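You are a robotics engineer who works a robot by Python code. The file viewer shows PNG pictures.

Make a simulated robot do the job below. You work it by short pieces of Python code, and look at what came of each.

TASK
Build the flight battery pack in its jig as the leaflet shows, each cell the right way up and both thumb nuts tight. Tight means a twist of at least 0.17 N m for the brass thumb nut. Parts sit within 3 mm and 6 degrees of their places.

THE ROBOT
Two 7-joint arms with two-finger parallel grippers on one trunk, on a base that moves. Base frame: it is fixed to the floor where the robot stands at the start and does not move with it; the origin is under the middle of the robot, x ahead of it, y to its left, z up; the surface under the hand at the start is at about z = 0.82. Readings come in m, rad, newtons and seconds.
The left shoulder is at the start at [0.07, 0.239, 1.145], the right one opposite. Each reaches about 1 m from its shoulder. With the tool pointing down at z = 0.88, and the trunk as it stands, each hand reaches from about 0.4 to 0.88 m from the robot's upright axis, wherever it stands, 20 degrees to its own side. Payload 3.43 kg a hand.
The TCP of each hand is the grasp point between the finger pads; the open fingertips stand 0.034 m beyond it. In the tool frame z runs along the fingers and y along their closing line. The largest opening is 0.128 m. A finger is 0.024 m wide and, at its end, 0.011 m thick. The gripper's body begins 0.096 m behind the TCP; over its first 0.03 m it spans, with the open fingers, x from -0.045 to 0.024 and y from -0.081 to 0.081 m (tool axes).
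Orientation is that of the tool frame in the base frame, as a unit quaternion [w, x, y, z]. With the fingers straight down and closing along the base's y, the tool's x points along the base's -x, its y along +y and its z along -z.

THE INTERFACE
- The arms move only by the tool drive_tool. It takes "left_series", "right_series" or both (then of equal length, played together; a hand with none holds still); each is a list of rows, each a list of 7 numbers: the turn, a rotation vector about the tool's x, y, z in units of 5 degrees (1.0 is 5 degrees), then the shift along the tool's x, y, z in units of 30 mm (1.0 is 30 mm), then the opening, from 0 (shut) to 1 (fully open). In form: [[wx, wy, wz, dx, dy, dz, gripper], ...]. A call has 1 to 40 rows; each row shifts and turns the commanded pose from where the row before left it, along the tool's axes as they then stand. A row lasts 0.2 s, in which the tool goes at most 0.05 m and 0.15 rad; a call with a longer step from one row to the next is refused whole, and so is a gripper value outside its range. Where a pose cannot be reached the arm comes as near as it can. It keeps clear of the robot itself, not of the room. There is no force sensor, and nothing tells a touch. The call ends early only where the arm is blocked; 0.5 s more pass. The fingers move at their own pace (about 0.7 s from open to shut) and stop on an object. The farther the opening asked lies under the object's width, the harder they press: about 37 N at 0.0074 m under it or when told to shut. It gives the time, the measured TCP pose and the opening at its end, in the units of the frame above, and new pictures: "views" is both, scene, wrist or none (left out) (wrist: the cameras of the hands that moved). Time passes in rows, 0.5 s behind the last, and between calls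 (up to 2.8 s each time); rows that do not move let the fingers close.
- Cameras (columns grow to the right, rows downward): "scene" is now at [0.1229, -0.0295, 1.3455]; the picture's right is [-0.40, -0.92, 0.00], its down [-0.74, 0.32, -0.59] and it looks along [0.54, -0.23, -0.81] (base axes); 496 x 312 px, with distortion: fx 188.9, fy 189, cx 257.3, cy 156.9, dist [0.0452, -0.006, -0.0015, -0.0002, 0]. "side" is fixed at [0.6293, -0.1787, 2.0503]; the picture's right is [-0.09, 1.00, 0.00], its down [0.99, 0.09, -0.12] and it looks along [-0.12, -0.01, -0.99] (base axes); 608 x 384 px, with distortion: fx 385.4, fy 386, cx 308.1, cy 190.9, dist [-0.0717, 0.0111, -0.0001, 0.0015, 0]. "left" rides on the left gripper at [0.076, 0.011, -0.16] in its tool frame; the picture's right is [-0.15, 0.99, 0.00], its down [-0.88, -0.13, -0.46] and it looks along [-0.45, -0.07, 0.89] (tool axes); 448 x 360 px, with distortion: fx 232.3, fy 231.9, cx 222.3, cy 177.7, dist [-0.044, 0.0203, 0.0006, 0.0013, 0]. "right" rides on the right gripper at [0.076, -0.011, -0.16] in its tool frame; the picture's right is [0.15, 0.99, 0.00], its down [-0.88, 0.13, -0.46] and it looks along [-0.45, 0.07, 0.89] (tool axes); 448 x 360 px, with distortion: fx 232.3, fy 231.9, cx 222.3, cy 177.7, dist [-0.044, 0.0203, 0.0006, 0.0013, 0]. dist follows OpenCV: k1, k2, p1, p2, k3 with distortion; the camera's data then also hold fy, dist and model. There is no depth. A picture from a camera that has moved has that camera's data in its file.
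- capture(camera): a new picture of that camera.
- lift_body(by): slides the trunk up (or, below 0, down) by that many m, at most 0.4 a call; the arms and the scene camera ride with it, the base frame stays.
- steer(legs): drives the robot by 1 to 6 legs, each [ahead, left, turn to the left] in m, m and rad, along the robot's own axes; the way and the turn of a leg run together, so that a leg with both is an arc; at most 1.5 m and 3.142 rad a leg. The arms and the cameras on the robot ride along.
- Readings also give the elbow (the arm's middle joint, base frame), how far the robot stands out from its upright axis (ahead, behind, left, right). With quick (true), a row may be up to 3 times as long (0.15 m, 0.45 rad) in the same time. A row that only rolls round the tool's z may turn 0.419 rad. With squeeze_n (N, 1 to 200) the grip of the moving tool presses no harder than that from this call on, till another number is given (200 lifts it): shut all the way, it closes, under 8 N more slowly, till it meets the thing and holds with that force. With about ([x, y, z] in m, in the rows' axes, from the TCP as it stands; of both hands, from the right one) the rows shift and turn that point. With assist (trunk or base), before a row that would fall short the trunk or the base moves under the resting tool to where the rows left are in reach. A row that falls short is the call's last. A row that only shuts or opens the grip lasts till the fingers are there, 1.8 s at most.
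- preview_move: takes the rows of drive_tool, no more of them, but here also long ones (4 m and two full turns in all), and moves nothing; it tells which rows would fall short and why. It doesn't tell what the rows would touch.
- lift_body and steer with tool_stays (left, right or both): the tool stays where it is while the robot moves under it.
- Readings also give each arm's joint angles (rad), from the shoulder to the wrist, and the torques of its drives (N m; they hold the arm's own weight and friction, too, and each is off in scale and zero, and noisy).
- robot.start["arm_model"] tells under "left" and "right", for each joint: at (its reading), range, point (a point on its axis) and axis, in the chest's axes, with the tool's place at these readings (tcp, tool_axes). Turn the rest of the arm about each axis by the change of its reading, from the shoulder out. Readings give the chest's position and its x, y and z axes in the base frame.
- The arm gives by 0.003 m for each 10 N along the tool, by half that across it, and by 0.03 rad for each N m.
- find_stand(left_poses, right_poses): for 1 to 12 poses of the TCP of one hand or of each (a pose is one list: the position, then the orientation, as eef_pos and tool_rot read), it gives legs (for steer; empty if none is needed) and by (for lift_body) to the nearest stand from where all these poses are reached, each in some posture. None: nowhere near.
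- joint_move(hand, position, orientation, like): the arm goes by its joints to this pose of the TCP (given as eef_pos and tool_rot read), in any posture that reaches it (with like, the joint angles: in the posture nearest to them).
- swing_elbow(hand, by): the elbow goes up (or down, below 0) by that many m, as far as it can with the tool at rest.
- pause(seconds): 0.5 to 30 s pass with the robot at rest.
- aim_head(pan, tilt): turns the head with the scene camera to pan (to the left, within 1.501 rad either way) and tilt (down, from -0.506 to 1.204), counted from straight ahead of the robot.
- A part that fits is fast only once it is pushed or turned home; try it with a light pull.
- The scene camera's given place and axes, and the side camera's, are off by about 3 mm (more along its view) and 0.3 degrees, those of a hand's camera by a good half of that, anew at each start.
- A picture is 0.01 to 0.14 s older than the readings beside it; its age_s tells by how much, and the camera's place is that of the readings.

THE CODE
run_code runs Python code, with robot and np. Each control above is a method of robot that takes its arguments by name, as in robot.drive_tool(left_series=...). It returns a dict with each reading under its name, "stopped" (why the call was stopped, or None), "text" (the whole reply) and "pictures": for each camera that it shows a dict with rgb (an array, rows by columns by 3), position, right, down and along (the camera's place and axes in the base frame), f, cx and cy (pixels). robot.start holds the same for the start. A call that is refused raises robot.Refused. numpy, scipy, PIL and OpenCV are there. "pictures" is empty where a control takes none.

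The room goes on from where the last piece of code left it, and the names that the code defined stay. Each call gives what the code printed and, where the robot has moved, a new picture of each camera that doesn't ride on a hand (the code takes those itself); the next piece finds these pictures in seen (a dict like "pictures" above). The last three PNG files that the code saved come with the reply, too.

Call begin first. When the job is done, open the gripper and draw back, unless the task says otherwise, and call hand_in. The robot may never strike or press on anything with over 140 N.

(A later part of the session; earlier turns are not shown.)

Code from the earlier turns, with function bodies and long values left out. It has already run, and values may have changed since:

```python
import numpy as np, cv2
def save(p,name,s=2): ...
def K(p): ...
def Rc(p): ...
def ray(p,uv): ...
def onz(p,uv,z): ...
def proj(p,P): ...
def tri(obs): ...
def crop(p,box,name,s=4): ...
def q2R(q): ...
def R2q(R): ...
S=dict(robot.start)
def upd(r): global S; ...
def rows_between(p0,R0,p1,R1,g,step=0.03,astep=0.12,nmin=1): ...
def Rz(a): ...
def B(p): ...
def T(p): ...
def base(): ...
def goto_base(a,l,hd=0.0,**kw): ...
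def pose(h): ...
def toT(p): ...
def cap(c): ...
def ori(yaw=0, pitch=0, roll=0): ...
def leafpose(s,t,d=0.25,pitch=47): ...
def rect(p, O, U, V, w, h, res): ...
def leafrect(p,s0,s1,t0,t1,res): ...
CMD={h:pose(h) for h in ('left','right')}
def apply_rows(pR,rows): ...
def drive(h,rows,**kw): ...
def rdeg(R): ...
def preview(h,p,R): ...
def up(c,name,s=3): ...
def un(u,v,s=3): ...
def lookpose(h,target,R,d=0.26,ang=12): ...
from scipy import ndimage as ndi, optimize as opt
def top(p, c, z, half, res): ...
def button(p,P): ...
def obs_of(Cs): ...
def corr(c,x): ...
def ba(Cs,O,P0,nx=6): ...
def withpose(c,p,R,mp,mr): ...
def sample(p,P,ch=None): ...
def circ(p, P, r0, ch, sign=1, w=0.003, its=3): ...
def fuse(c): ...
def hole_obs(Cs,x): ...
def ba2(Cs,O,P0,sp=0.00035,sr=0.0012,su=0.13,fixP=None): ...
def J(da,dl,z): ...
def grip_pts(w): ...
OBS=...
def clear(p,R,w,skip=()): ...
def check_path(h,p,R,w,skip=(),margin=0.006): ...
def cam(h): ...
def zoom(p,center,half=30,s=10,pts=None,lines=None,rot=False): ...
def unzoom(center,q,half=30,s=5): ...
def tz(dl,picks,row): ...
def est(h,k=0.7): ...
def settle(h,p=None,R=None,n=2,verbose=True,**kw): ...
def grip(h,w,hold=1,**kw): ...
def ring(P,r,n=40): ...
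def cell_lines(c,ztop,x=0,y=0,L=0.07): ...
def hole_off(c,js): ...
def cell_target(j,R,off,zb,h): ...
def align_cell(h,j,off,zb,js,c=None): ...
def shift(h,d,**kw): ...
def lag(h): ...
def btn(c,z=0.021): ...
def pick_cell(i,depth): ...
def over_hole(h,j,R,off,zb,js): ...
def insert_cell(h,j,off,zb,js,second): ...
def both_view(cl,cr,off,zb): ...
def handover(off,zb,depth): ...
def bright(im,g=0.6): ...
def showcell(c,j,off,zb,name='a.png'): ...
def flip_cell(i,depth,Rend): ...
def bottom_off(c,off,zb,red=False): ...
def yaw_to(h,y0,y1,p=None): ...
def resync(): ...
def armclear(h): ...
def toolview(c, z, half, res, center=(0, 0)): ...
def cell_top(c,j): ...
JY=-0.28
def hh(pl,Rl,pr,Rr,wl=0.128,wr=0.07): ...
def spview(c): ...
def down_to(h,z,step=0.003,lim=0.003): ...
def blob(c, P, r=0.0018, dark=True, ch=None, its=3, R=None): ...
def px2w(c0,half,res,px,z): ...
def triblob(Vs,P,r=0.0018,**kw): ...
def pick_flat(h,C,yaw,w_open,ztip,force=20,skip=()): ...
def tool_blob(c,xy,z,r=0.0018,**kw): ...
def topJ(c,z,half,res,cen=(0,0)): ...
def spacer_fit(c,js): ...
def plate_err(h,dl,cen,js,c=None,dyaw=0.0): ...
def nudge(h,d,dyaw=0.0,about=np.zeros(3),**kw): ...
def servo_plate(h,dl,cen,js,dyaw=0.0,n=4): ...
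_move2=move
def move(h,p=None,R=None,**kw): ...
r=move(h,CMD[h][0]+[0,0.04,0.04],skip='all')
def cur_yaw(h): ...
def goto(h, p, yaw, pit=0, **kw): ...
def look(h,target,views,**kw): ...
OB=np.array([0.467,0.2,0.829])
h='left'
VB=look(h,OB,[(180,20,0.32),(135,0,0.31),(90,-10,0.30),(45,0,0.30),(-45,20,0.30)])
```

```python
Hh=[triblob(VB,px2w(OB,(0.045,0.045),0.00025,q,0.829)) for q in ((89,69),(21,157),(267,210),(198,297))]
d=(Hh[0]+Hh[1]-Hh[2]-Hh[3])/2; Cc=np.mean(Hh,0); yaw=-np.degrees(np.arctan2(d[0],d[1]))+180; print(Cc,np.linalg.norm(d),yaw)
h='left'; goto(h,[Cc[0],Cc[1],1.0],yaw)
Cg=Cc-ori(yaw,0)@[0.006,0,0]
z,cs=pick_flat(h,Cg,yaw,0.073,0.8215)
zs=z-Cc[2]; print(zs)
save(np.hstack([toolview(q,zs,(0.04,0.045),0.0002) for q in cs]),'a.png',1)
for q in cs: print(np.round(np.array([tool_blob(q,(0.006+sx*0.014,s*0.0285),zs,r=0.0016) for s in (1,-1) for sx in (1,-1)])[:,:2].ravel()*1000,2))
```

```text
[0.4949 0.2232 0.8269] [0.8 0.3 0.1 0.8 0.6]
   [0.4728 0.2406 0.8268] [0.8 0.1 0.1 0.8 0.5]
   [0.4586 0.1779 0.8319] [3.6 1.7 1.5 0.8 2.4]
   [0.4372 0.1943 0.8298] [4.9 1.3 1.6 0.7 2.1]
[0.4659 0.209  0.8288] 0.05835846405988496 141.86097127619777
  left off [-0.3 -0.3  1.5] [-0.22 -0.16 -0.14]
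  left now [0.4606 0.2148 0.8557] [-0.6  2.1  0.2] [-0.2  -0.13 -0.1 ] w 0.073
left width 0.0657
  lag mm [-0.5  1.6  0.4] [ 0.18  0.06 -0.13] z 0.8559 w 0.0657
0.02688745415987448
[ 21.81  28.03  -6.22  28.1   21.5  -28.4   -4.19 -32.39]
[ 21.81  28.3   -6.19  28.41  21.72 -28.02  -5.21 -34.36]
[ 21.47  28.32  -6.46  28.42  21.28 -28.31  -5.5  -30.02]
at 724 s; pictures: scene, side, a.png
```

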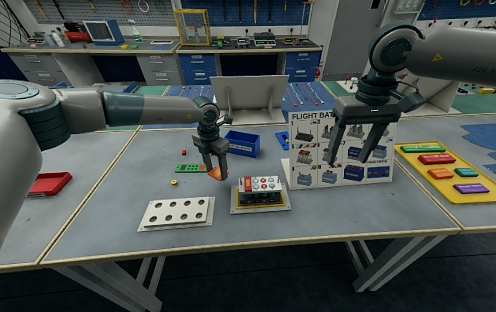

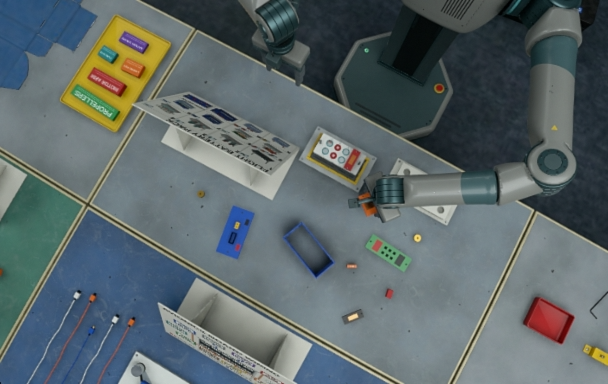

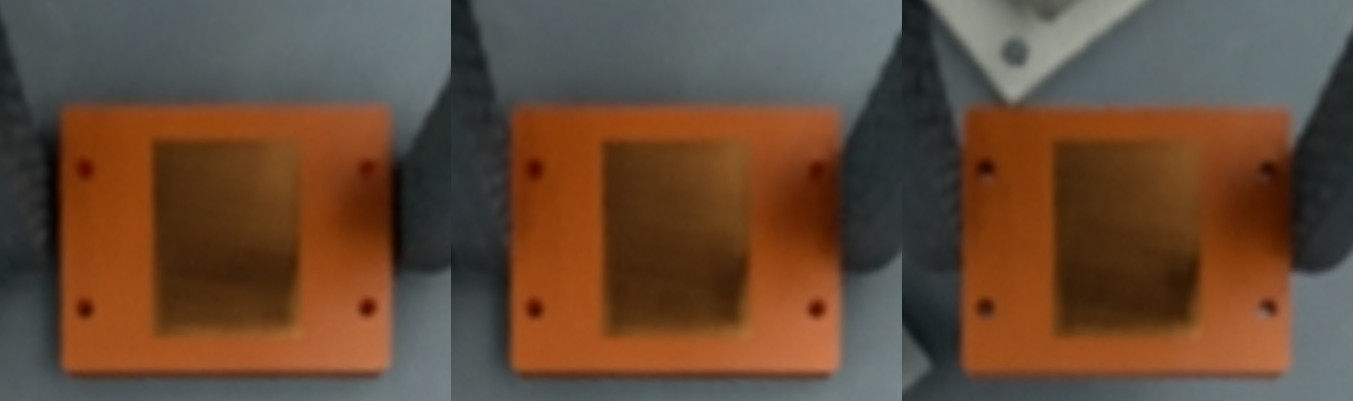

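```python
h='left'; JY=-0.40; RJ=Rz(np.radians(JY)); JC=np.array([0.3819,0.0547,0.8587]); RY90=ori(90+JY,0); RY0=ori(JY,0)
SH=np.array([J(da,dl,0.906) for da in (0.014,-0.014) for dl in (0.042,0.014,-0.014,-0.042)])
po_off=np.array([0.0074,0.0001,0.0361]); pr=J(0,0.0,0.906+0.0105)-RY90@po_off
goto(h,[0.45,0.2,1.02],120); goto(h,pr+[0,0,0.06],90+JY)
c=settle(h,pr,RY90,step=0.012,skip=('studL','spacer','incells'))
def plate_err2(h,dl,cen,js):
    c=cam(h); ch=c['rgb'].astype(np.float32).min(2); D=[]
    for j in js:
        P2,r,e=circ(c,SH[j],0.0108,ch,w=0.0018)
        if e<0.0002 and 0.0100<r<0.0115: D.append(P2-SH[j])
    D=np.array(D); e=J(0,dl,0.906)+D.mean(0)-(c['tcp']+c['Rt']@cen)
    yerr=JY-np.degrees(np.arctan2(-c['Rt'][1,0],-c['Rt'][0,0])); yerr=(yerr+45)%90-45
    print('  marks',np.round(D[:,:2]*1000,2).tolist(),'need',np.round(e*1000,2),'yaw',round(yerr,2)); return e,yerr,c
for i in range(3):
    e,ye,c=plate_err2(h,0,po_off,[3,7])
    if np.linalg.norm(e[:2])<0.0003: break
    nudge(h,[0.9*e[0],0.9*e[1],0],0.5*ye)
e,ye,c=plate_err2(h,0,po_off,[3,7])
save(np.hstack([zoom(c,(222,130),70,5),cv2.resize(toolview(c,c['tcp'][2]-0.906,(0.06,0.06),0.0002,center=(0.01,0)),(700,700))]),'a.png',1)
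```

```text
left off [ 1.2  1.5 -0.9] [0.15 0.01 0.  ]
  left off [-0.3 -0.2 -1. ] [ 0.13 -0.01  0.01]
  left now [0.3815 0.061  0.9535] [-0.5 -1.1  0.9] [0.12 0.02 0.1 ] w 0.0657
  marks [[-0.67, -0.55], [-0.55, -0.68]] need [ -0.06   0.4  -11.36] yaw -0.1
  marks [[-0.68, -0.5], [-0.6, -0.72]] need [ -0.22   0.29 -11.51] yaw -0.1
  marks [[0.12, -0.48], [0.21, -0.53]] need [  0.2   -1.05 -11.7 ] yaw -0.02
  marks [[-1.23, 0.0], [-0.97, -0.07]] need [ -0.16  -0.07 -10.49] yaw -0.02
at 731 s; pictures: scene, side, a.png
```

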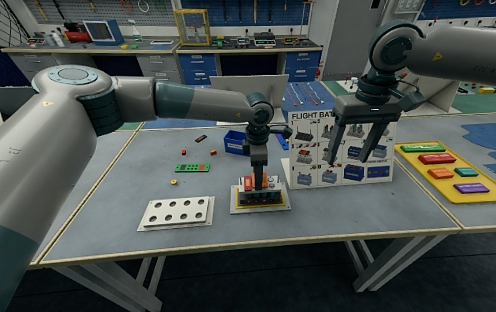

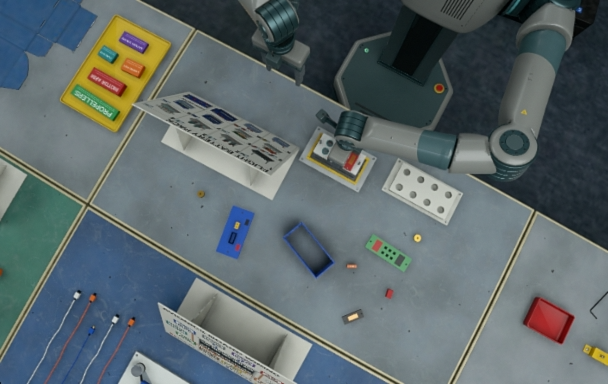

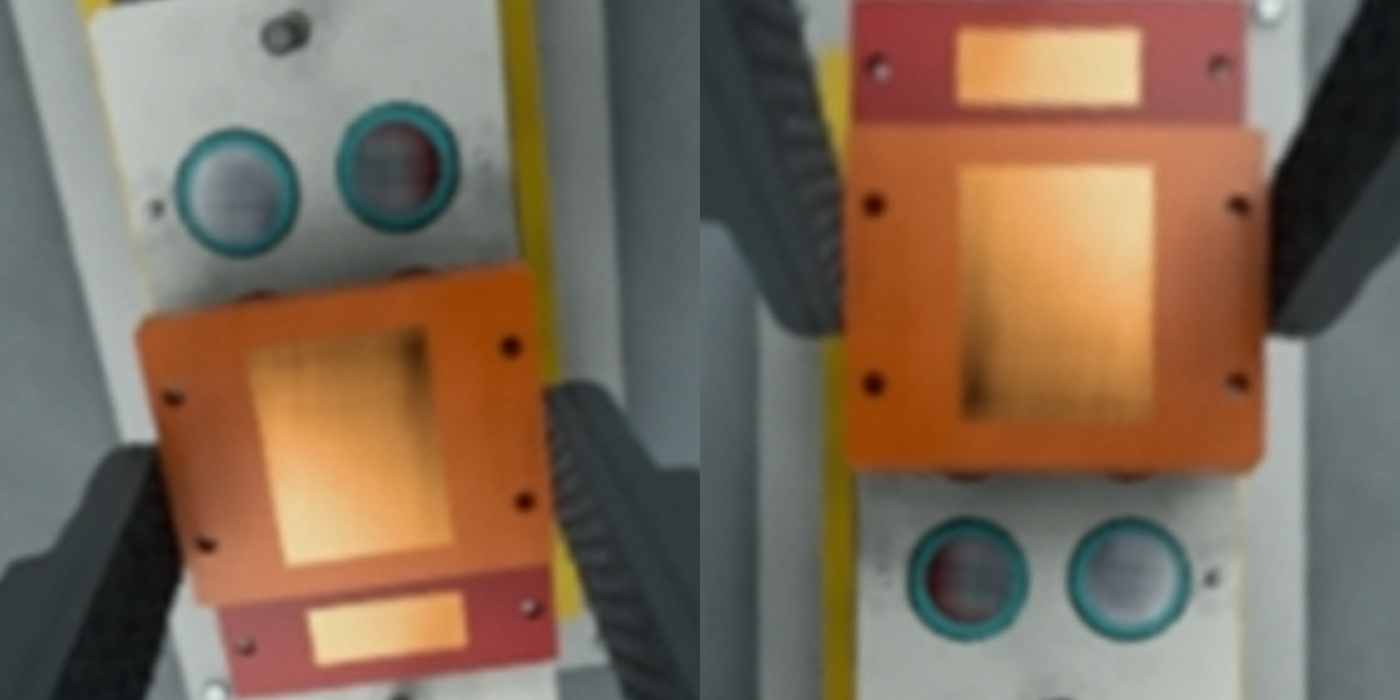

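```python
h='left'
shift(h,[0,0,-0.002]); e,ye,c=plate_err2(h,0,po_off,[3,7])
for z in (0.947,0.944,0.941,0.938):
    c,ok=down_to(h,z,step=0.002)
    if not ok: break
save(np.hstack([zoom(c,(222,130),70,5),cv2.resize(toolview(c,0.0281,(0.06,0.06),0.0002,center=(0.01,0)),(700,700))]),'a.png',1)
```

```text
marks [[-0.61, -0.32], [-0.59, -0.38]] need [ 0.48 -0.2  -9.86] yaw -0.05
  lag mm [-0.7  0.4  1. ] [0.14 0.05 0.15] z 0.948 w 0.0657
  lag mm [-1.   0.4  1.9] [0.09 0.01 0.09] z 0.9459 w 0.0657
  lag mm [-0.5 -0.3  1.1] [0.06 0.01 0.13] z 0.9421 w 0.0657
  lag mm [-0.4 -0.5  4. ] [-0.02 -0.15  0.13] z 0.942 w 0.0657
at 735 s; pictures: scene, side, a.png
```

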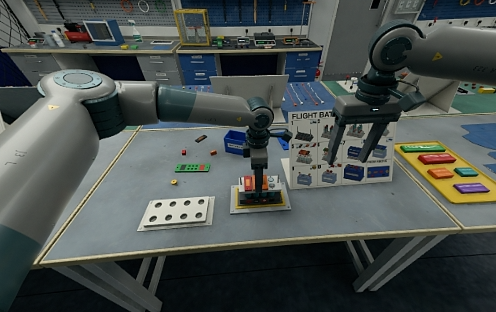

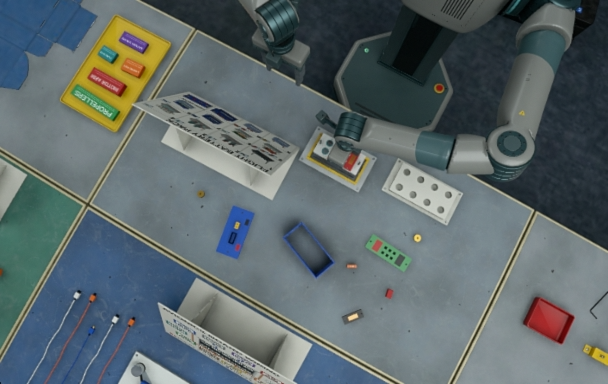

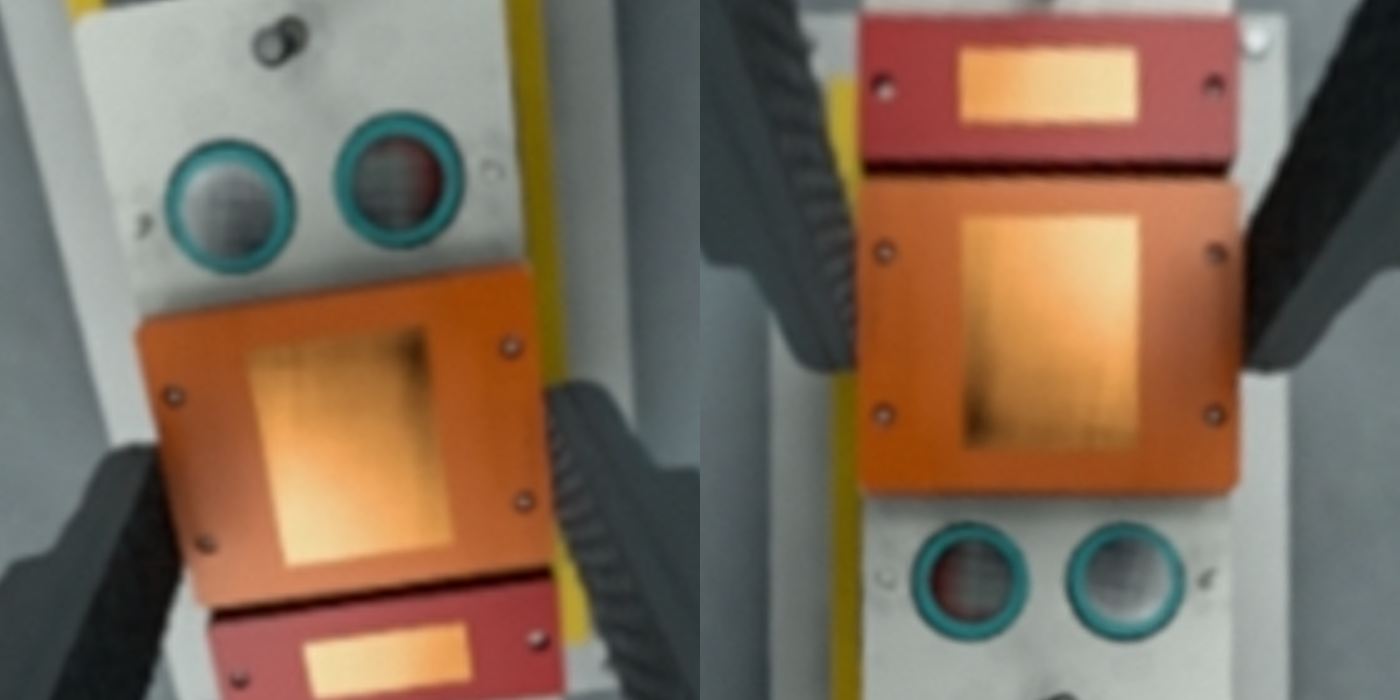

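```python
h='left'
shift(h,[0,0,0.0025]); grip(h,0.078); shift(h,[0,0,0.07],step=0.012)
def drive_base(a,l):
    b=base(); d=np.array([a-b[0],l-b[1],0])
    for h in ('left','right'):
        p,R=CMD[h]
        for t in np.linspace(0,1,30):
            dd,k=clear(p+d*t,R,S[h+'_gripper_width'])
            if dd<0.04: raise RuntimeError(f'{h} would pass {dd:.3f} from {k}')
    r=goto_base(a,l); resync()
    if r['stopped']: raise RuntimeError(r['stopped'])
goto('left',[0.36,0.33,1.08],0); goto('right',[0.30,-0.17,1.22],0)
drive_base(0.045,0.08)
KB=np.array([0.803,0.314,0.828])
goto('left',[0.78,0.314,1.0],20); print(S['left_joint angles'])
VB=look('left',KB,[(20,10,0.26),(60,0,0.26),(110,10,0.26),(-30,10,0.26)])
save(np.hstack([bright(top(q,KB,0.828,(0.04,0.04),0.0002)) for q in VB]),'a.png',1); print(S['left_joint angles'])
```

```text
left width 0.078
base [ 0.0531  0.0807 -0.1215]
[1.705, 0.548, -1.693, 1.276, -1.449, 1.548, -2.068]
[1.574, 0.585, -1.693, 1.339, -1.583, 1.281, -2.904]
at 758 s; pictures: scene, side, a.png
```

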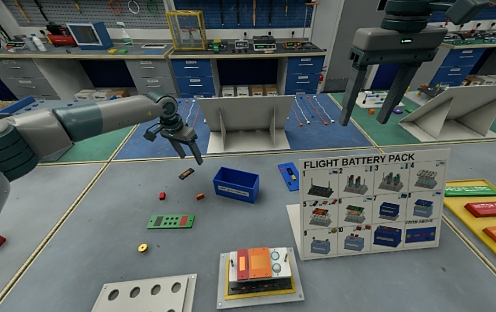

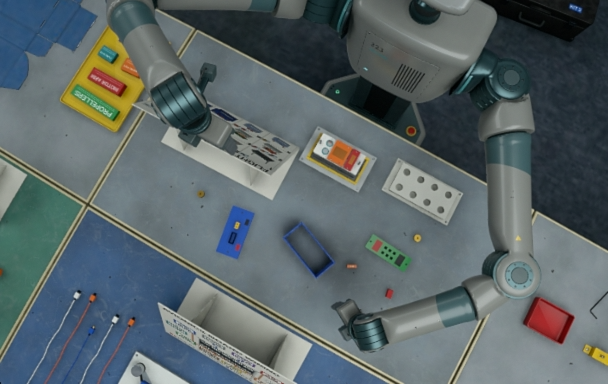

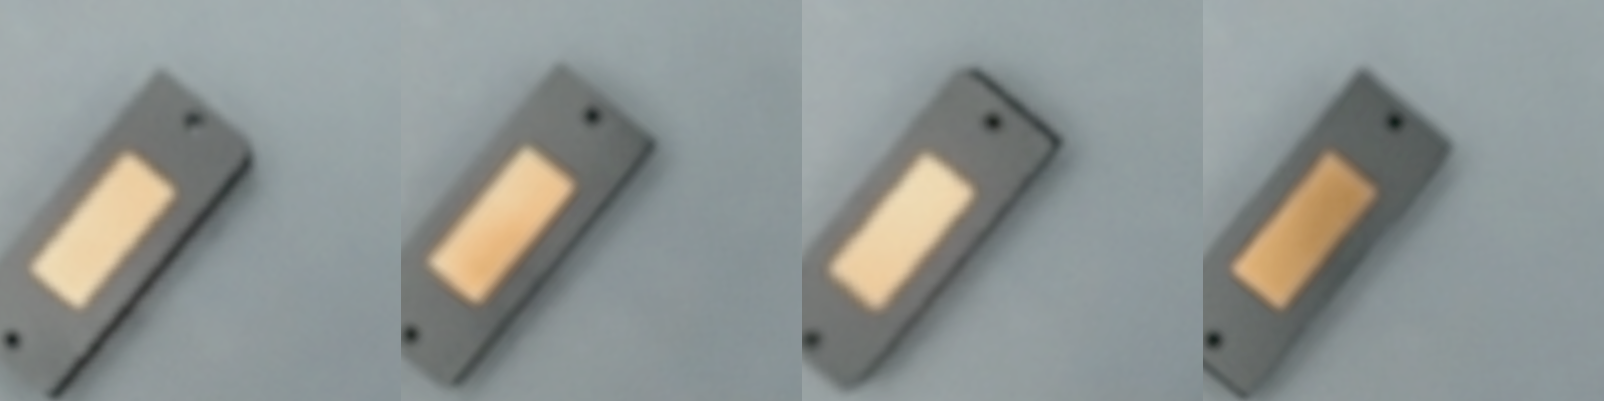

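```python
Hh=[triblob(VB,px2w(KB,(0.04,0.04),0.0002,q,0.828),r=0.0015) for q in ((11,339),(192,120))]
d=Hh[0]-Hh[1]; Cc=(Hh[0]+Hh[1])/2; yaw=-np.degrees(np.arctan2(d[0],d[1])); print(Cc,np.linalg.norm(d),yaw)
h='left'; goto(h,[Cc[0],Cc[1],0.94],yaw)
z,cs=pick_flat(h,Cc,yaw,0.078,0.8215)
zs=z-0.828; print(zs)
save(np.hstack([bright(toolview(q,zs,(0.025,0.045),0.00016)) for q in cs]),'a.png',1)
for q in cs: print(np.round(np.array([tool_blob(q,(0,s*0.0285),zs,r=0.0015) for s in (1,-1)]).ravel()*1000,2))
```

```text
[0.7754 0.352  0.8279] [0.4 0.8 0.3 0.3]
   [0.8191 0.3156 0.8283] [0.2 0.8 0.4 0.4]
[0.7972 0.3338 0.8281] 0.0568221343217366 50.2545103371168
  left off [1.4 0.3 0.1] [0.24 0.04 0.06]
  left now [0.7963 0.3346 0.8547] [-0.9  0.8 -0.8] [-0.34  0.06  0.05] w 0.078
left width 0.0658
  lag mm [-0.2 -0.2  0.7] [-0.3   0.2   0.05] z 0.8562 w 0.0658
0.027463744627929776
[ -0.19  28.01  27.46  -0.06 -28.84  27.46]
[ -0.29  28.49  27.46   0.03 -28.82  27.46]
[ -0.73  28.59  27.46  -0.4  -29.58  27.46]
at 770 s; pictures: scene, side, a.png
```

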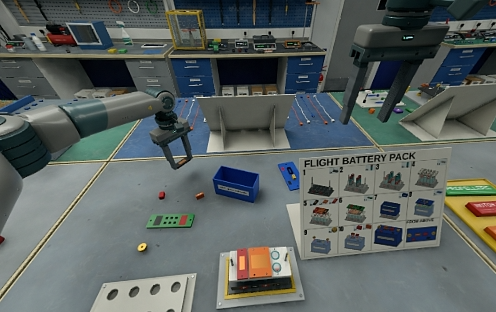

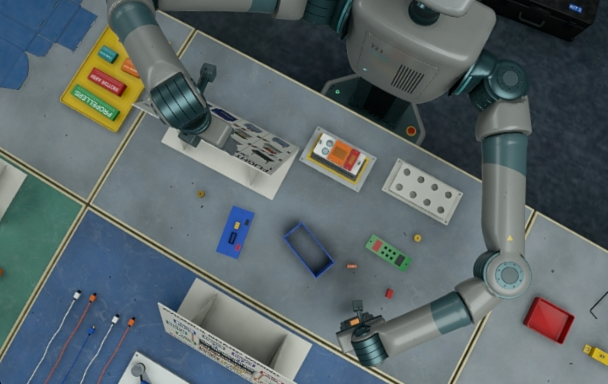

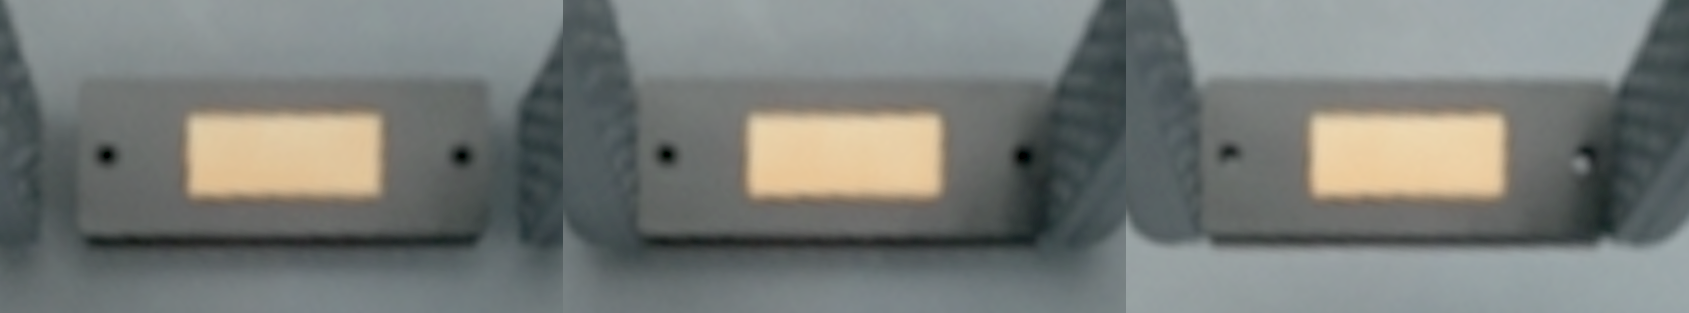

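```python
goto('left',[0.62,0.3,1.08],60)
drive_base(-0.20,0.09)
def edge(c,P,n,t,L,ch,sign=0,w=0.002,N=11):
    # edge through P with normal n and tangent t, half-length L: offset along n and slope
    ss=np.linspace(-L,L,N); rs=np.linspace(-w,w,41)
    v=sample(c,np.array(P)+ss[:,None,None]*t+rs[None,:,None]*n,ch); g=ndi.gaussian_filter1d(v,2,axis=1,order=1,mode='nearest')
    if sign==0: sign=np.sign((v[:,-5:].mean()-v[:,:5].mean()))
    g=g*sign; m=g.max(1,keepdims=True); gw=np.clip(g-0.5*m,0,None); re=(gw*rs).sum(1)/(gw.sum(1)+1e-9)
    ww=np.ones(N); A=np.c_[np.ones(N),ss]
    for _ in range(5):
        s=np.linalg.lstsq(A*ww[:,None],re*ww,rcond=None)[0]; ww=1/np.sqrt(1+((A@s-re)/0.00015)**2)
    return s
def rect_fit(c,C,Rm,hx,hy,ch,w=0.002,frac=0.7,its=2):
    C=np.array(C,float); ex,ey=Rm[:,0],Rm[:,1]; tot=0
    for it in range(its):
        a=edge(c,C+ex*hx,ex,ey,hy*frac,ch,w=w); b=edge(c,C-ex*hx,ex,ey,hy*frac,ch,w=w); d=edge(c,C+ey*hy,ey,ex,hx*frac,ch,w=w); e=edge(c,C-ey*hy,ey,ex,hx*frac,ch,w=w)
        C=C+ex*(a[0]+b[0])/2+ey*(d[0]+e[0])/2; hx+=(a[0]-b[0])/2; hy+=(d[0]-e[0])/2
        th=(-(a[1]+b[1])*hy**3+(d[1]+e[1])*hx**3)/(2*(hx**3+hy**3)); ex,ey=ex*np.cos(th)+ey*np.sin(th),ey*np.cos(th)-ex*np.sin(th); tot+=th
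    return C,hx,hy,np.degrees(tot)
h='left'; po_off=np.array([-0.00015,-0.0001,0.0356]); pr=J(0,-0.042,0.906+0.0105)-RY90@po_off
goto(h,pr+[0,0,0.09],90+JY)
PADS=[]
for dl,dz in ((0.03,0.04),(0.045,0.03),(0.035,0.05)):
    move(h,pr+[0,dl+0.03,dz],RY90,quiet=True,hold=2,skip=('studL',)); c=cam(h)
    f,th=spacer_fit(c,[3,7]); off_=f(J(0,-0.042,0.906))-J(0,-0.042,0.906)
    C,hx,hy,t=rect_fit(c,J(0,0,0.9143),RJ,0.015,0.0198,c['rgb'][...,1].astype(np.float32)); print(np.round((C-J(0,0,0.9143)-off_)*1000,2),hx,hy,t); PADS.append(C-off_)
save(zoom(c,(222,110),100,4),'a.png',1)
```

```text
base [-0.2098  0.0895  0.165 ]
  landmarks 2 r 10.77 shift [-0.36  0.24] yaw 0.14 scale 0.9936
[-0.14 -0.46  0.  ] 0.01473448828688618 0.02016285990128187 -0.8591977195790164
  landmarks 2 r 10.78 shift [-0.02 -0.21] yaw 0.18 scale 0.9966
[0.33 0.37 0.  ] 0.014503339766036441 0.018757487213566407 1.7083931421091847
  landmarks 2 r 10.74 shift [ 0.46 -0.41] yaw 0.29 scale 0.9913
[-0.16  0.03  0.  ] 0.014493623680988341 0.019214096478642754 -0.15965486238023666
at 781 s; pictures: scene, side, a.png
```

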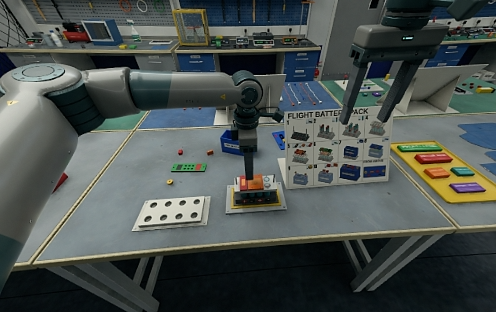

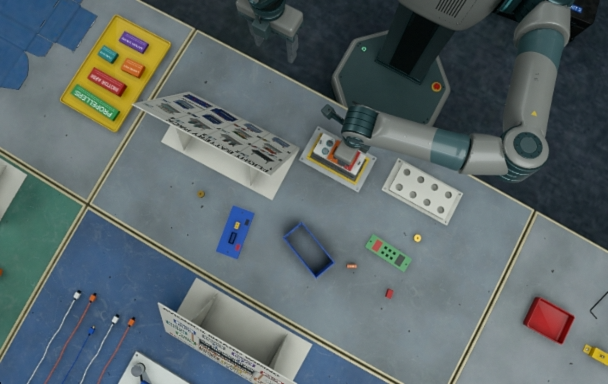

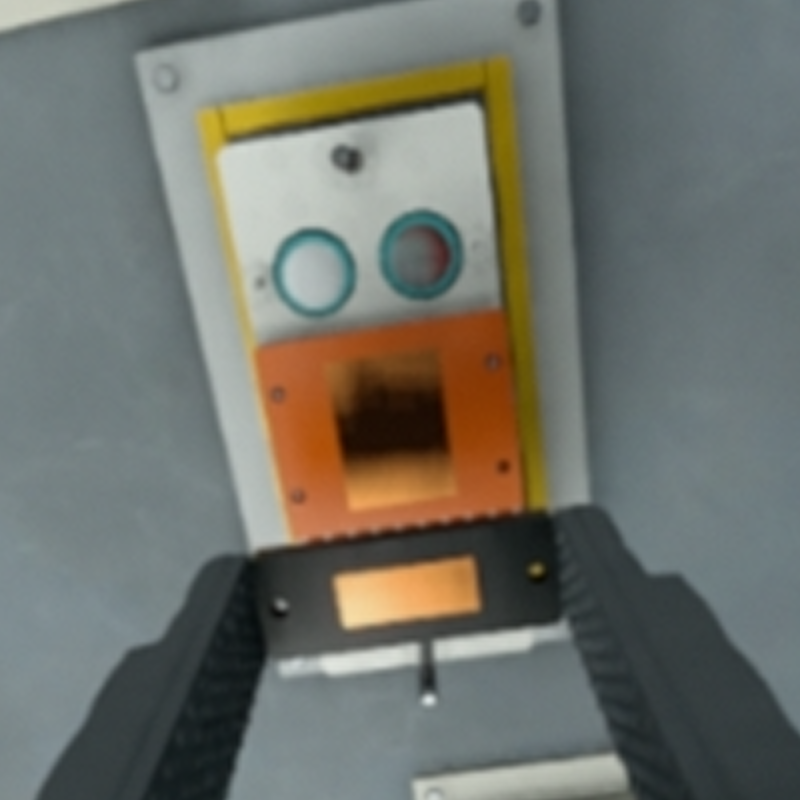

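```python
def sp_edges(c):
    ch=c['rgb'].astype(np.float32)[...,2]; ea,el=RJ[:,0],RJ[:,1]
    e1=edge(c,J(0.033,-0.064,0.906),ea,el,0.006,ch,sign=-1); e2=edge(c,J(-0.033,-0.064,0.906),ea,el,0.006,ch,sign=1)
    e3=edge(c,J(0,-0.074,0.906),el,ea,0.027,ch,sign=1,N=15)
    return np.array([(e1[0]+e2[0])/2,e3[0]]),np.degrees(e3[1]),(e1[0]-e2[0])
h='left'; CAL=[]
for dl,dz in ((0.035,0.003),(0.025,0.003)):
    move(h,pr+[0,dl,dz+0.02],RY90,quiet=True,skip='all'); move(h,pr+[0,dl,dz],RY90,quiet=True,hold=2,skip='all',step=0.01); c=cam(h)
    f,th=spacer_fit(c,[3,7]); off_=f(J(0,-0.042,0.906))-J(0,-0.042,0.906); e,t,wd=sp_edges(c); print(np.round((e-off_[:2])*1000,2),t,wd,c['tcp']-CMD[h][0]); CAL.append(e-off_[:2])
cal=np.mean(CAL,0)
def plate_err3():
    c=cam(h); d,t,wd=sp_edges(c); e=J(0,-0.042,0.906)+np.r_[d-cal,0]-(c['tcp']+c['Rt']@po_off)
    yerr=JY+t-np.degrees(np.arctan2(-c['Rt'][1,0],-c['Rt'][0,0])); yerr=(yerr+45)%90-45
    print('  edges',np.round(d*1000,2),round(t,2),round(wd*1000,2),'need',np.round(e*1000,2),'yaw',round(yerr,2)); return e,yerr,c
move(h,pr+[0,0,0.003],RY90,quiet=True,skip='all',step=0.01); c=settle(h,pr,RY90,skip='all',n=1)
for i in range(3):
    e,ye,c=plate_err3()
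    if np.linalg.norm(e[:2])<0.0003: break
    nudge(h,[0.9*e[0],0.9*e[1],0],0.5*ye)
e,ye,c=plate_err3()
save(np.hstack([zoom(c,(222,130),70,5),cv2.resize(toolview(c,c['tcp'][2]-0.906,(0.06,0.06),0.0002,center=(0.0,0)),(700,700))]),'a.png',1)
```

```text
landmarks 2 r 10.76 shift [-0.86 -0.01] yaw 0.15 scale 0.9915
[-0.21 -0.4 ] 0.1379948581345112 -0.00048693086809740386 [ 0.0004 -0.0004  0.0011]
  landmarks 2 r 10.77 shift [ 0.03 -0.19] yaw 0.02 scale 0.9897
[-0.2  -0.99] 0.22677491704157463 -0.00030184092156891916 [-0.0003  0.0002  0.0014]
  left off [-0.7 -0.6  1.7] [0.13 0.04 0.07]
  left now [0.381  0.0137 0.9513] [-0.5  1.2 -0.8] [0.14 0.05 0.13] w 0.0658
  edges [-0.45 -1.69] -0.01 0.06 need [ 0.3  -2.25 -9.69] yaw -0.14
  edges [-0.79 -1.4 ] 0.69 -1.85 need [ -1.77   0.43 -10.9 ] yaw 0.55
  edges [-0.53 -1.31] 0.88 1.05 need [ 1.02  0.1  -9.27] yaw 0.75
  edges [-0.57 -1.13] -0.12 -0.12 need [-0.6   1.03 -9.64] yaw -0.74
at 790 s; pictures: scene, side, a.png
```

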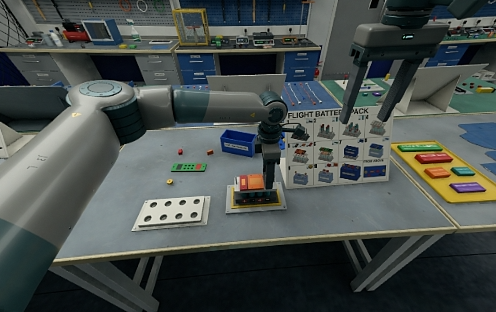

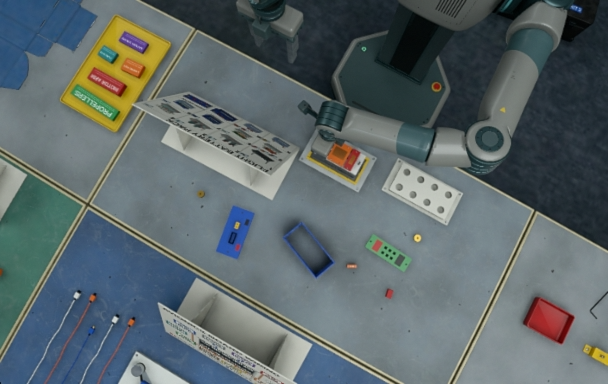

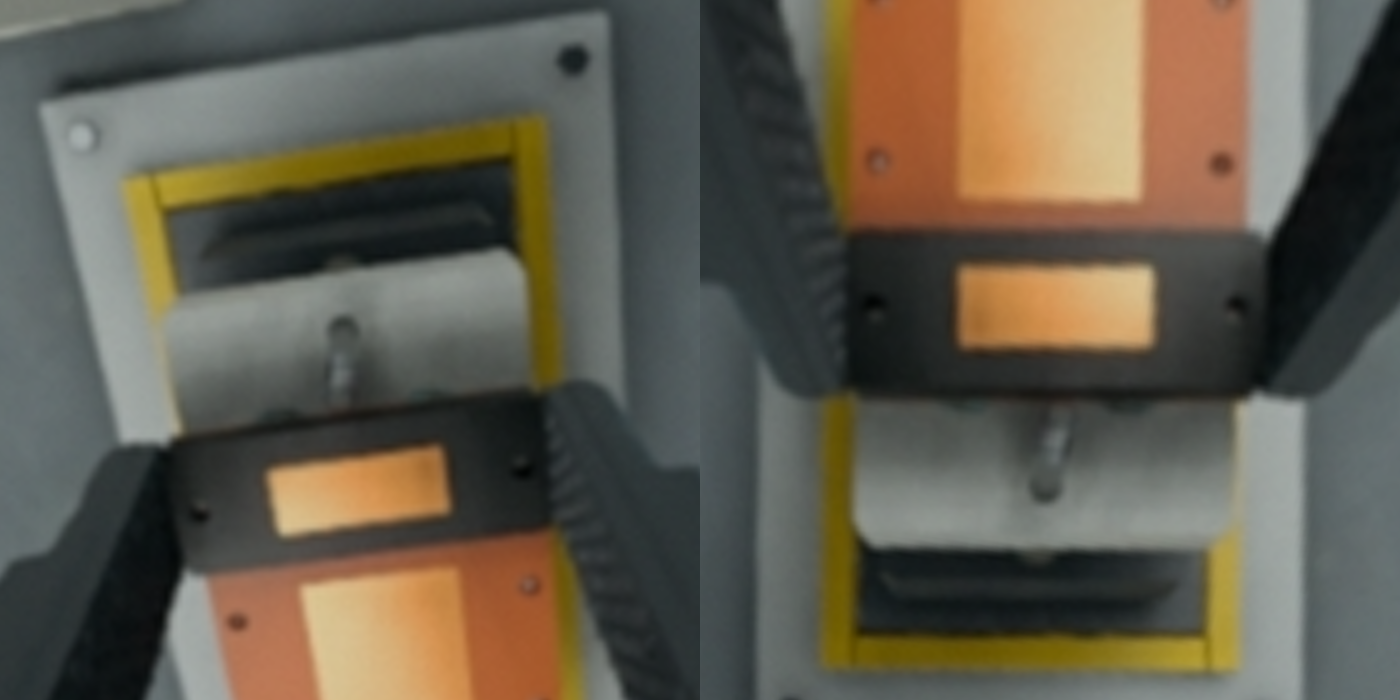

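```python
h='left'
def plate_err4(show=False):
    c=cam(h); im=c['rgb'].astype(np.float32); ea,el=RJ[:,0],RJ[:,1]
    e3=edge(c,J(0,-0.074,0.894),el,ea,0.025,im[...,2],sign=1,N=15,w=0.003)
    red=im[...,0]-im[...,1]
    e1=edge(c,J(0.033,0.0,0.9143),ea,el,0.016,red,sign=-1,w=0.0025); e2=edge(c,J(-0.033,0.0,0.9143),ea,el,0.016,red,sign=1,w=0.0025)
    pg=np.array([blob(c,J(da,dl,0.9143),0.0017,ch=im[...,0])[0]-J(da,dl,0.9143) for da in (0.0285,-0.0285) for dl in (-0.014,0.014)])
    d=np.array([(e1[0]+e2[0])/2,e3[0]]); e=J(0,-0.042,0.906)+np.r_[d,0]-(c['tcp']+c['Rt']@po_off)
    y=JY-np.degrees(np.arctan2(-c['Rt'][1,0],-c['Rt'][0,0])); y=(y+45)%90-45
    print('  d',np.round(d*1000,2),'w',round((e1[0]-e2[0])*1000,2),'pegs',np.round(pg[:,:2]*1000,1).tolist(),'slopes',np.round(np.degrees([e3[1],-e1[1],-e2[1]]),2),'need',np.round(e*1000,2),'yaw',round(y,2)); return e,y,c
e,ye,c=plate_err4(); nudge(h,[0,0,0],ye)
for i in range(3):
    e,ye,c=plate_err4()
    if np.linalg.norm(e[:2])<0.0003: break
    nudge(h,[0.8*e[0],0.8*e[1],0],0.3*ye)
e,ye,c=plate_err4()
q=dict(c); q['rgb']=bright(c['rgb'])
save(zoom(q,(222,150),55,8,pts=[J(da,dl,0.9143) for da in (0.0285,-0.0285) for dl in (-0.014,0.014)]+[J(0,-0.0658,0.9425)],lines=[ring(J(0,-0.0658,0.906),0.00265),[J(0.033,-0.074,0.894),J(-0.033,-0.074,0.894)],[J(0.033,-0.05,0.906),J(0.033,-0.074,0.906),J(-0.033,-0.074,0.906),J(-0.033,-0.05,0.906)]]),'a.png',1)
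```

```text
d [-0.69 -1.32] w -0.28 pegs [[-0.8, -1.8], [-0.8, -1.7], [-0.8, -1.5], [-0.8, -1.7]] slopes [ 0.16  0.02 -0.39] need [-0.93  0.15 -9.64] yaw -0.62
  d [-0.49 -0.3 ] w -0.13 pegs [[-0.7, -0.7], [-0.5, -0.6], [-0.8, -0.4], [-0.6, -0.3]] slopes [ 0.08 -0.24 -0.46] need [ -1.12   0.24 -10.14] yaw -0.11
  d [-0.72 -0.63] w -0.26 pegs [[-1.0, -1.1], [-0.6, -1.2], [-0.9, -0.9], [-0.7, -1.0]] slopes [ 0.14 -0.09 -0.34] need [ -0.2   -0.05 -10.41] yaw -0.07
  d [-0.73 -0.64] w -0.25 pegs [[-1.0, -1.1], [-0.6, -1.2], [-0.8, -0.9], [-0.7, -1.0]] slopes [ 0.09 -0.23 -0.41] need [ -0.22  -0.07 -10.41] yaw -0.07
at 791 s; pictures: scene, side, a.png
```

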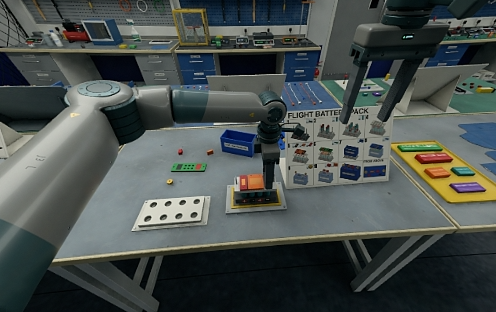

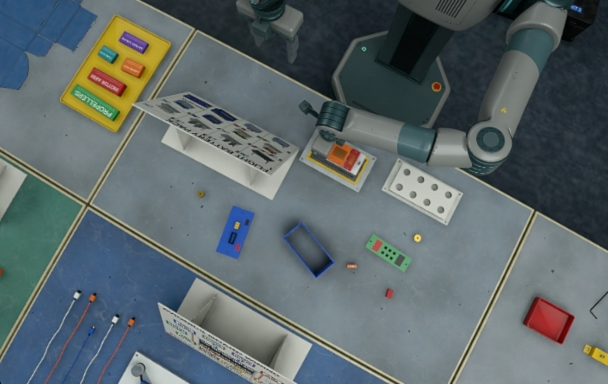

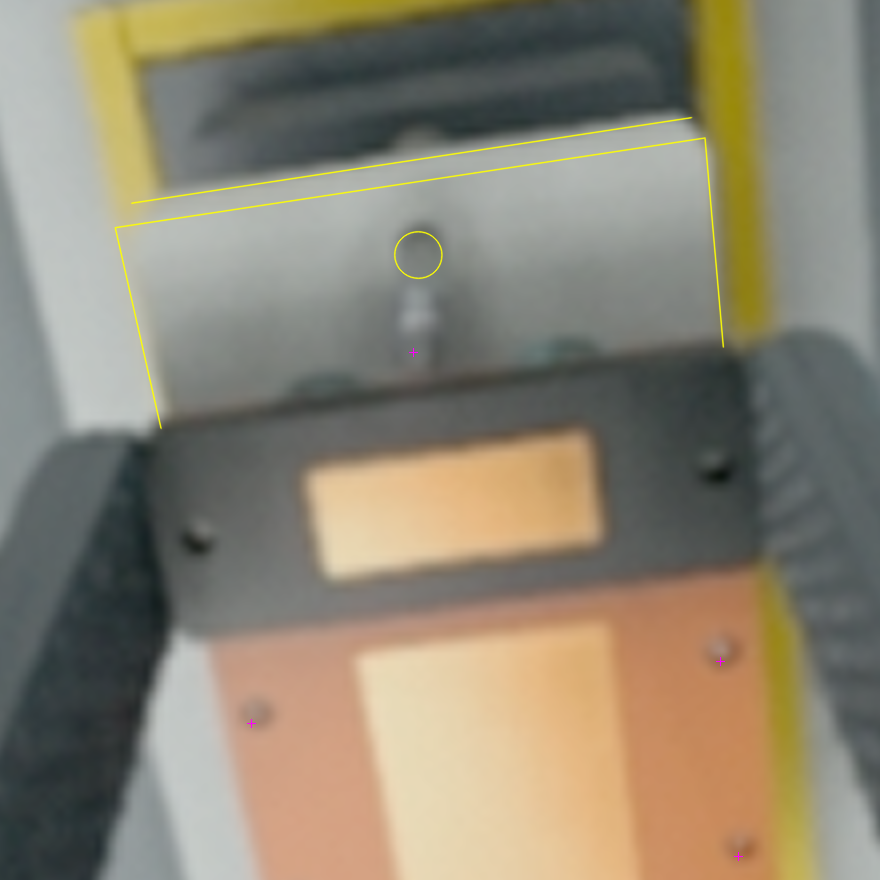

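```python
h='left'
shift(h,[-0.0002,-0.0002,-0.002]); e,ye,c=plate_err4()
for z in (0.9465,0.9435,0.9405,0.9375):
    c,ok=down_to(h,z,step=0.002,lim=0.0033)
    if not ok: break
save(np.hstack([bright(zoom(c,(222,130),70,5)),bright(cv2.resize(toolview(c,0.0276,(0.05,0.05),0.0002,center=(-0.01,0)),(700,700)))]),'a.png',1)
```

```text
d [-0.61 -1.08] w -0.04 pegs [[-0.5, -1.3], [-0.5, -1.4], [-0.8, -1.3], [-0.9, -1.0]] slopes [ 0.14 -0.09 -0.66] need [-0.49  1.   -9.21] yaw -0.15
  lag mm [0.1 2.2 1.3] [-0.27  0.17  0.2 ] z 0.9478 w 0.0658
  lag mm [ 1.5  1.2 -0.6] [-0.24  0.28  0.19] z 0.9429 w 0.0658
  lag mm [0.5 1.1 1. ] [-0.28  0.12  0.16] z 0.9415 w 0.0658
  lag mm [0.7 0.6 3.8] [-0.16 -0.09  0.18] z 0.9413 w 0.0658
at 795 s; pictures: scene, side, a.png
```

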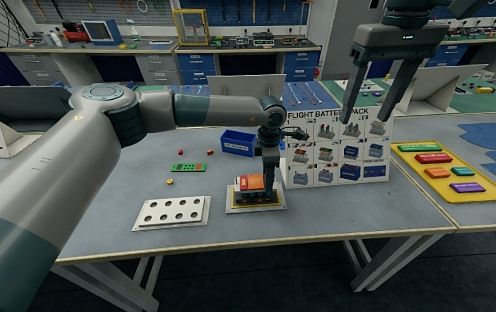

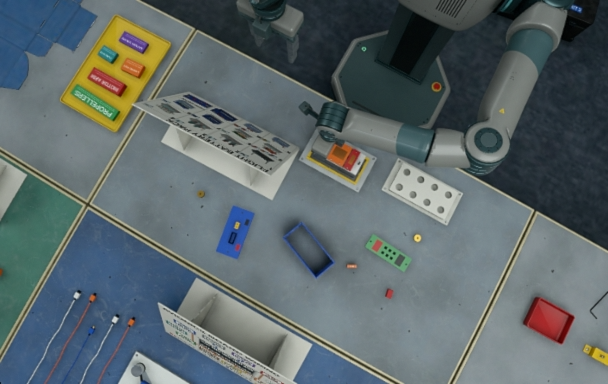

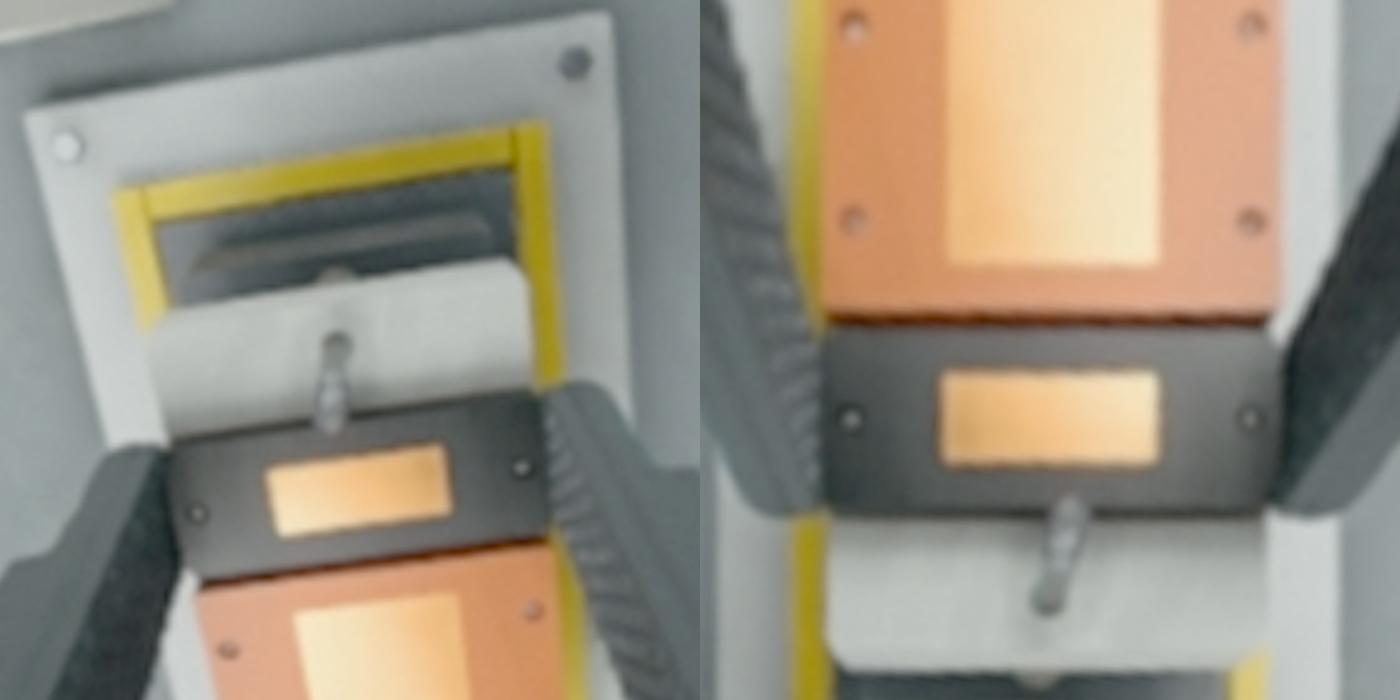

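```python
h='left'
shift(h,[0,0,0.0025]); grip(h,0.078); shift(h,[0,0,0.08],step=0.012)
goto(h,[0.42,0.3,1.05],90)
drive_base(-0.13,0.09)
GB=np.array([0.574,0.325,0.828]); grip(h,0.128)
VB=look(h,GB,[(0,20,0.27),(85,0,0.27),(175,0,0.27),(262,0,0.27)]); print(S['left_joint angles'])
save(np.vstack([np.hstack([top(q,GB,0.828,(0.04,0.085),0.00022) for q in VB[i:i+2]]) for i in (0,2)]),'a.png',1)
```

```text
left width 0.0779
base [-0.1318  0.0865 -0.1215]
left width 0.1277
[1.583, 0.593, -1.693, 1.457, -1.557, 1.45, 2.295]
at 816 s; pictures: scene, side, a.png
```

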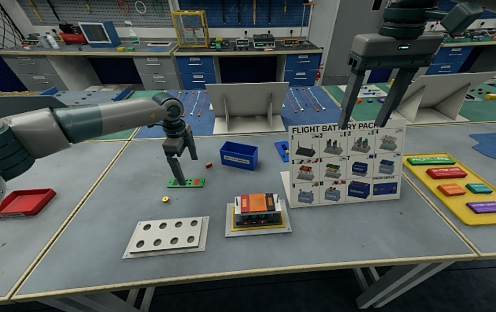

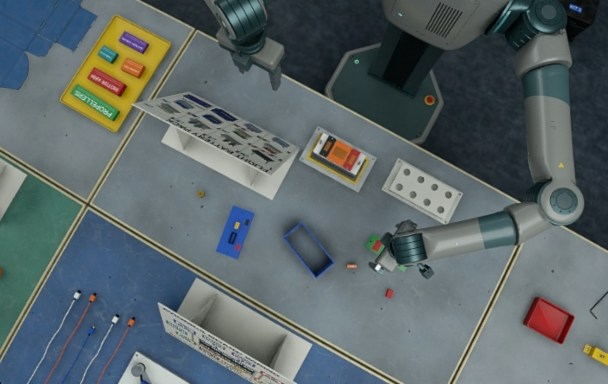

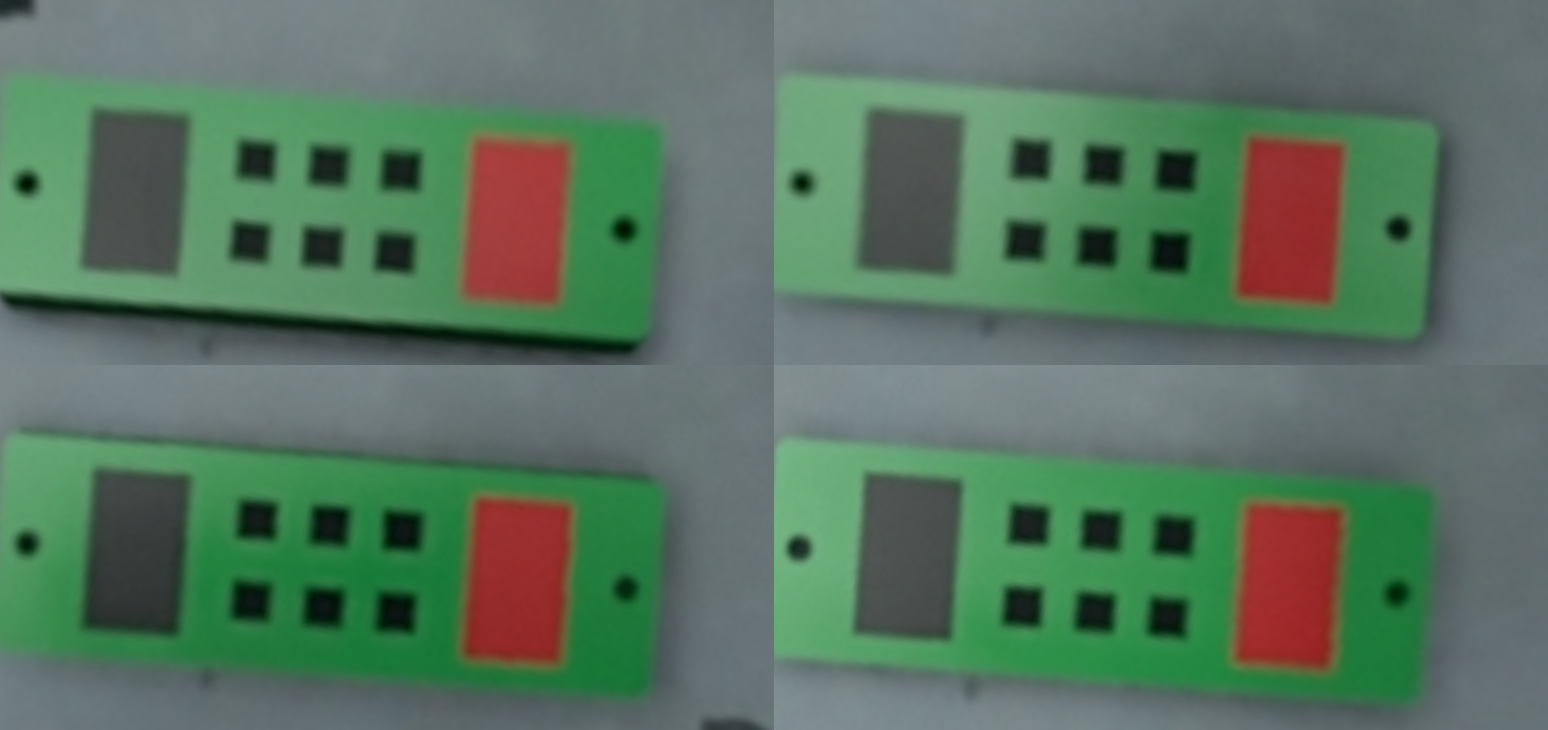

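```python
Hh=[triblob(VB,px2w(GB,(0.04,0.085),0.00022,q,0.828),r=0.0026) for q in ((27,183),(624,228))]
d=Hh[0]-Hh[1]; Cc=(Hh[0]+Hh[1])/2; yaw=-np.degrees(np.arctan2(d[0],d[1]))+270; print(Cc,np.linalg.norm(d),yaw)
h='left'; goto(h,[Cc[0],Cc[1],0.93],yaw)
z,cs=pick_flat(h,Cc,yaw,0.062,0.8218)
zs=z-0.828; print(zs)
save(np.hstack([toolview(q,zs,(0.085,0.04),0.00025) for q in cs]),'a.png',1)
for q in cs: print(np.round(np.array([tool_blob(q,(s*0.0658,0),zs,r=0.0026) for s in (1,-1)]).ravel()*1000,2))
goto(h,[0.5,0.26,1.04],180); goto(h,J(0,0,1.06),90+JY)
```

```text
[0.5741 0.4045 0.8269] [0.3 0.3 0.4 0.4]
   [0.5641 0.2725 0.8268] [0.2 0.4 0.6 0.4]
[0.5691 0.3385 0.8269] 0.1324079011210073 265.6568152492782
  left off [-1.6  0.8  0.3] [-0.27 -0.26 -0.04]
  left now [0.5698 0.3385 0.8566] [ 0.7 -0.   0.8] [ 0.18 -0.18 -0.04] w 0.0616
left width 0.0475
  lag mm [ 0.8 -0.8  0.1] [ 0.22 -0.05 -0.03] z 0.8559 w 0.0475
0.02808614945341592
[ 65.87  -0.14  28.09 -65.9   -0.19  28.09]
[ 66.14   0.26  28.09 -65.79  -0.04  28.09]
[ 65.6   -0.17  28.09 -65.95  -0.09  28.09]
at 832 s; pictures: scene, side, a.png
```

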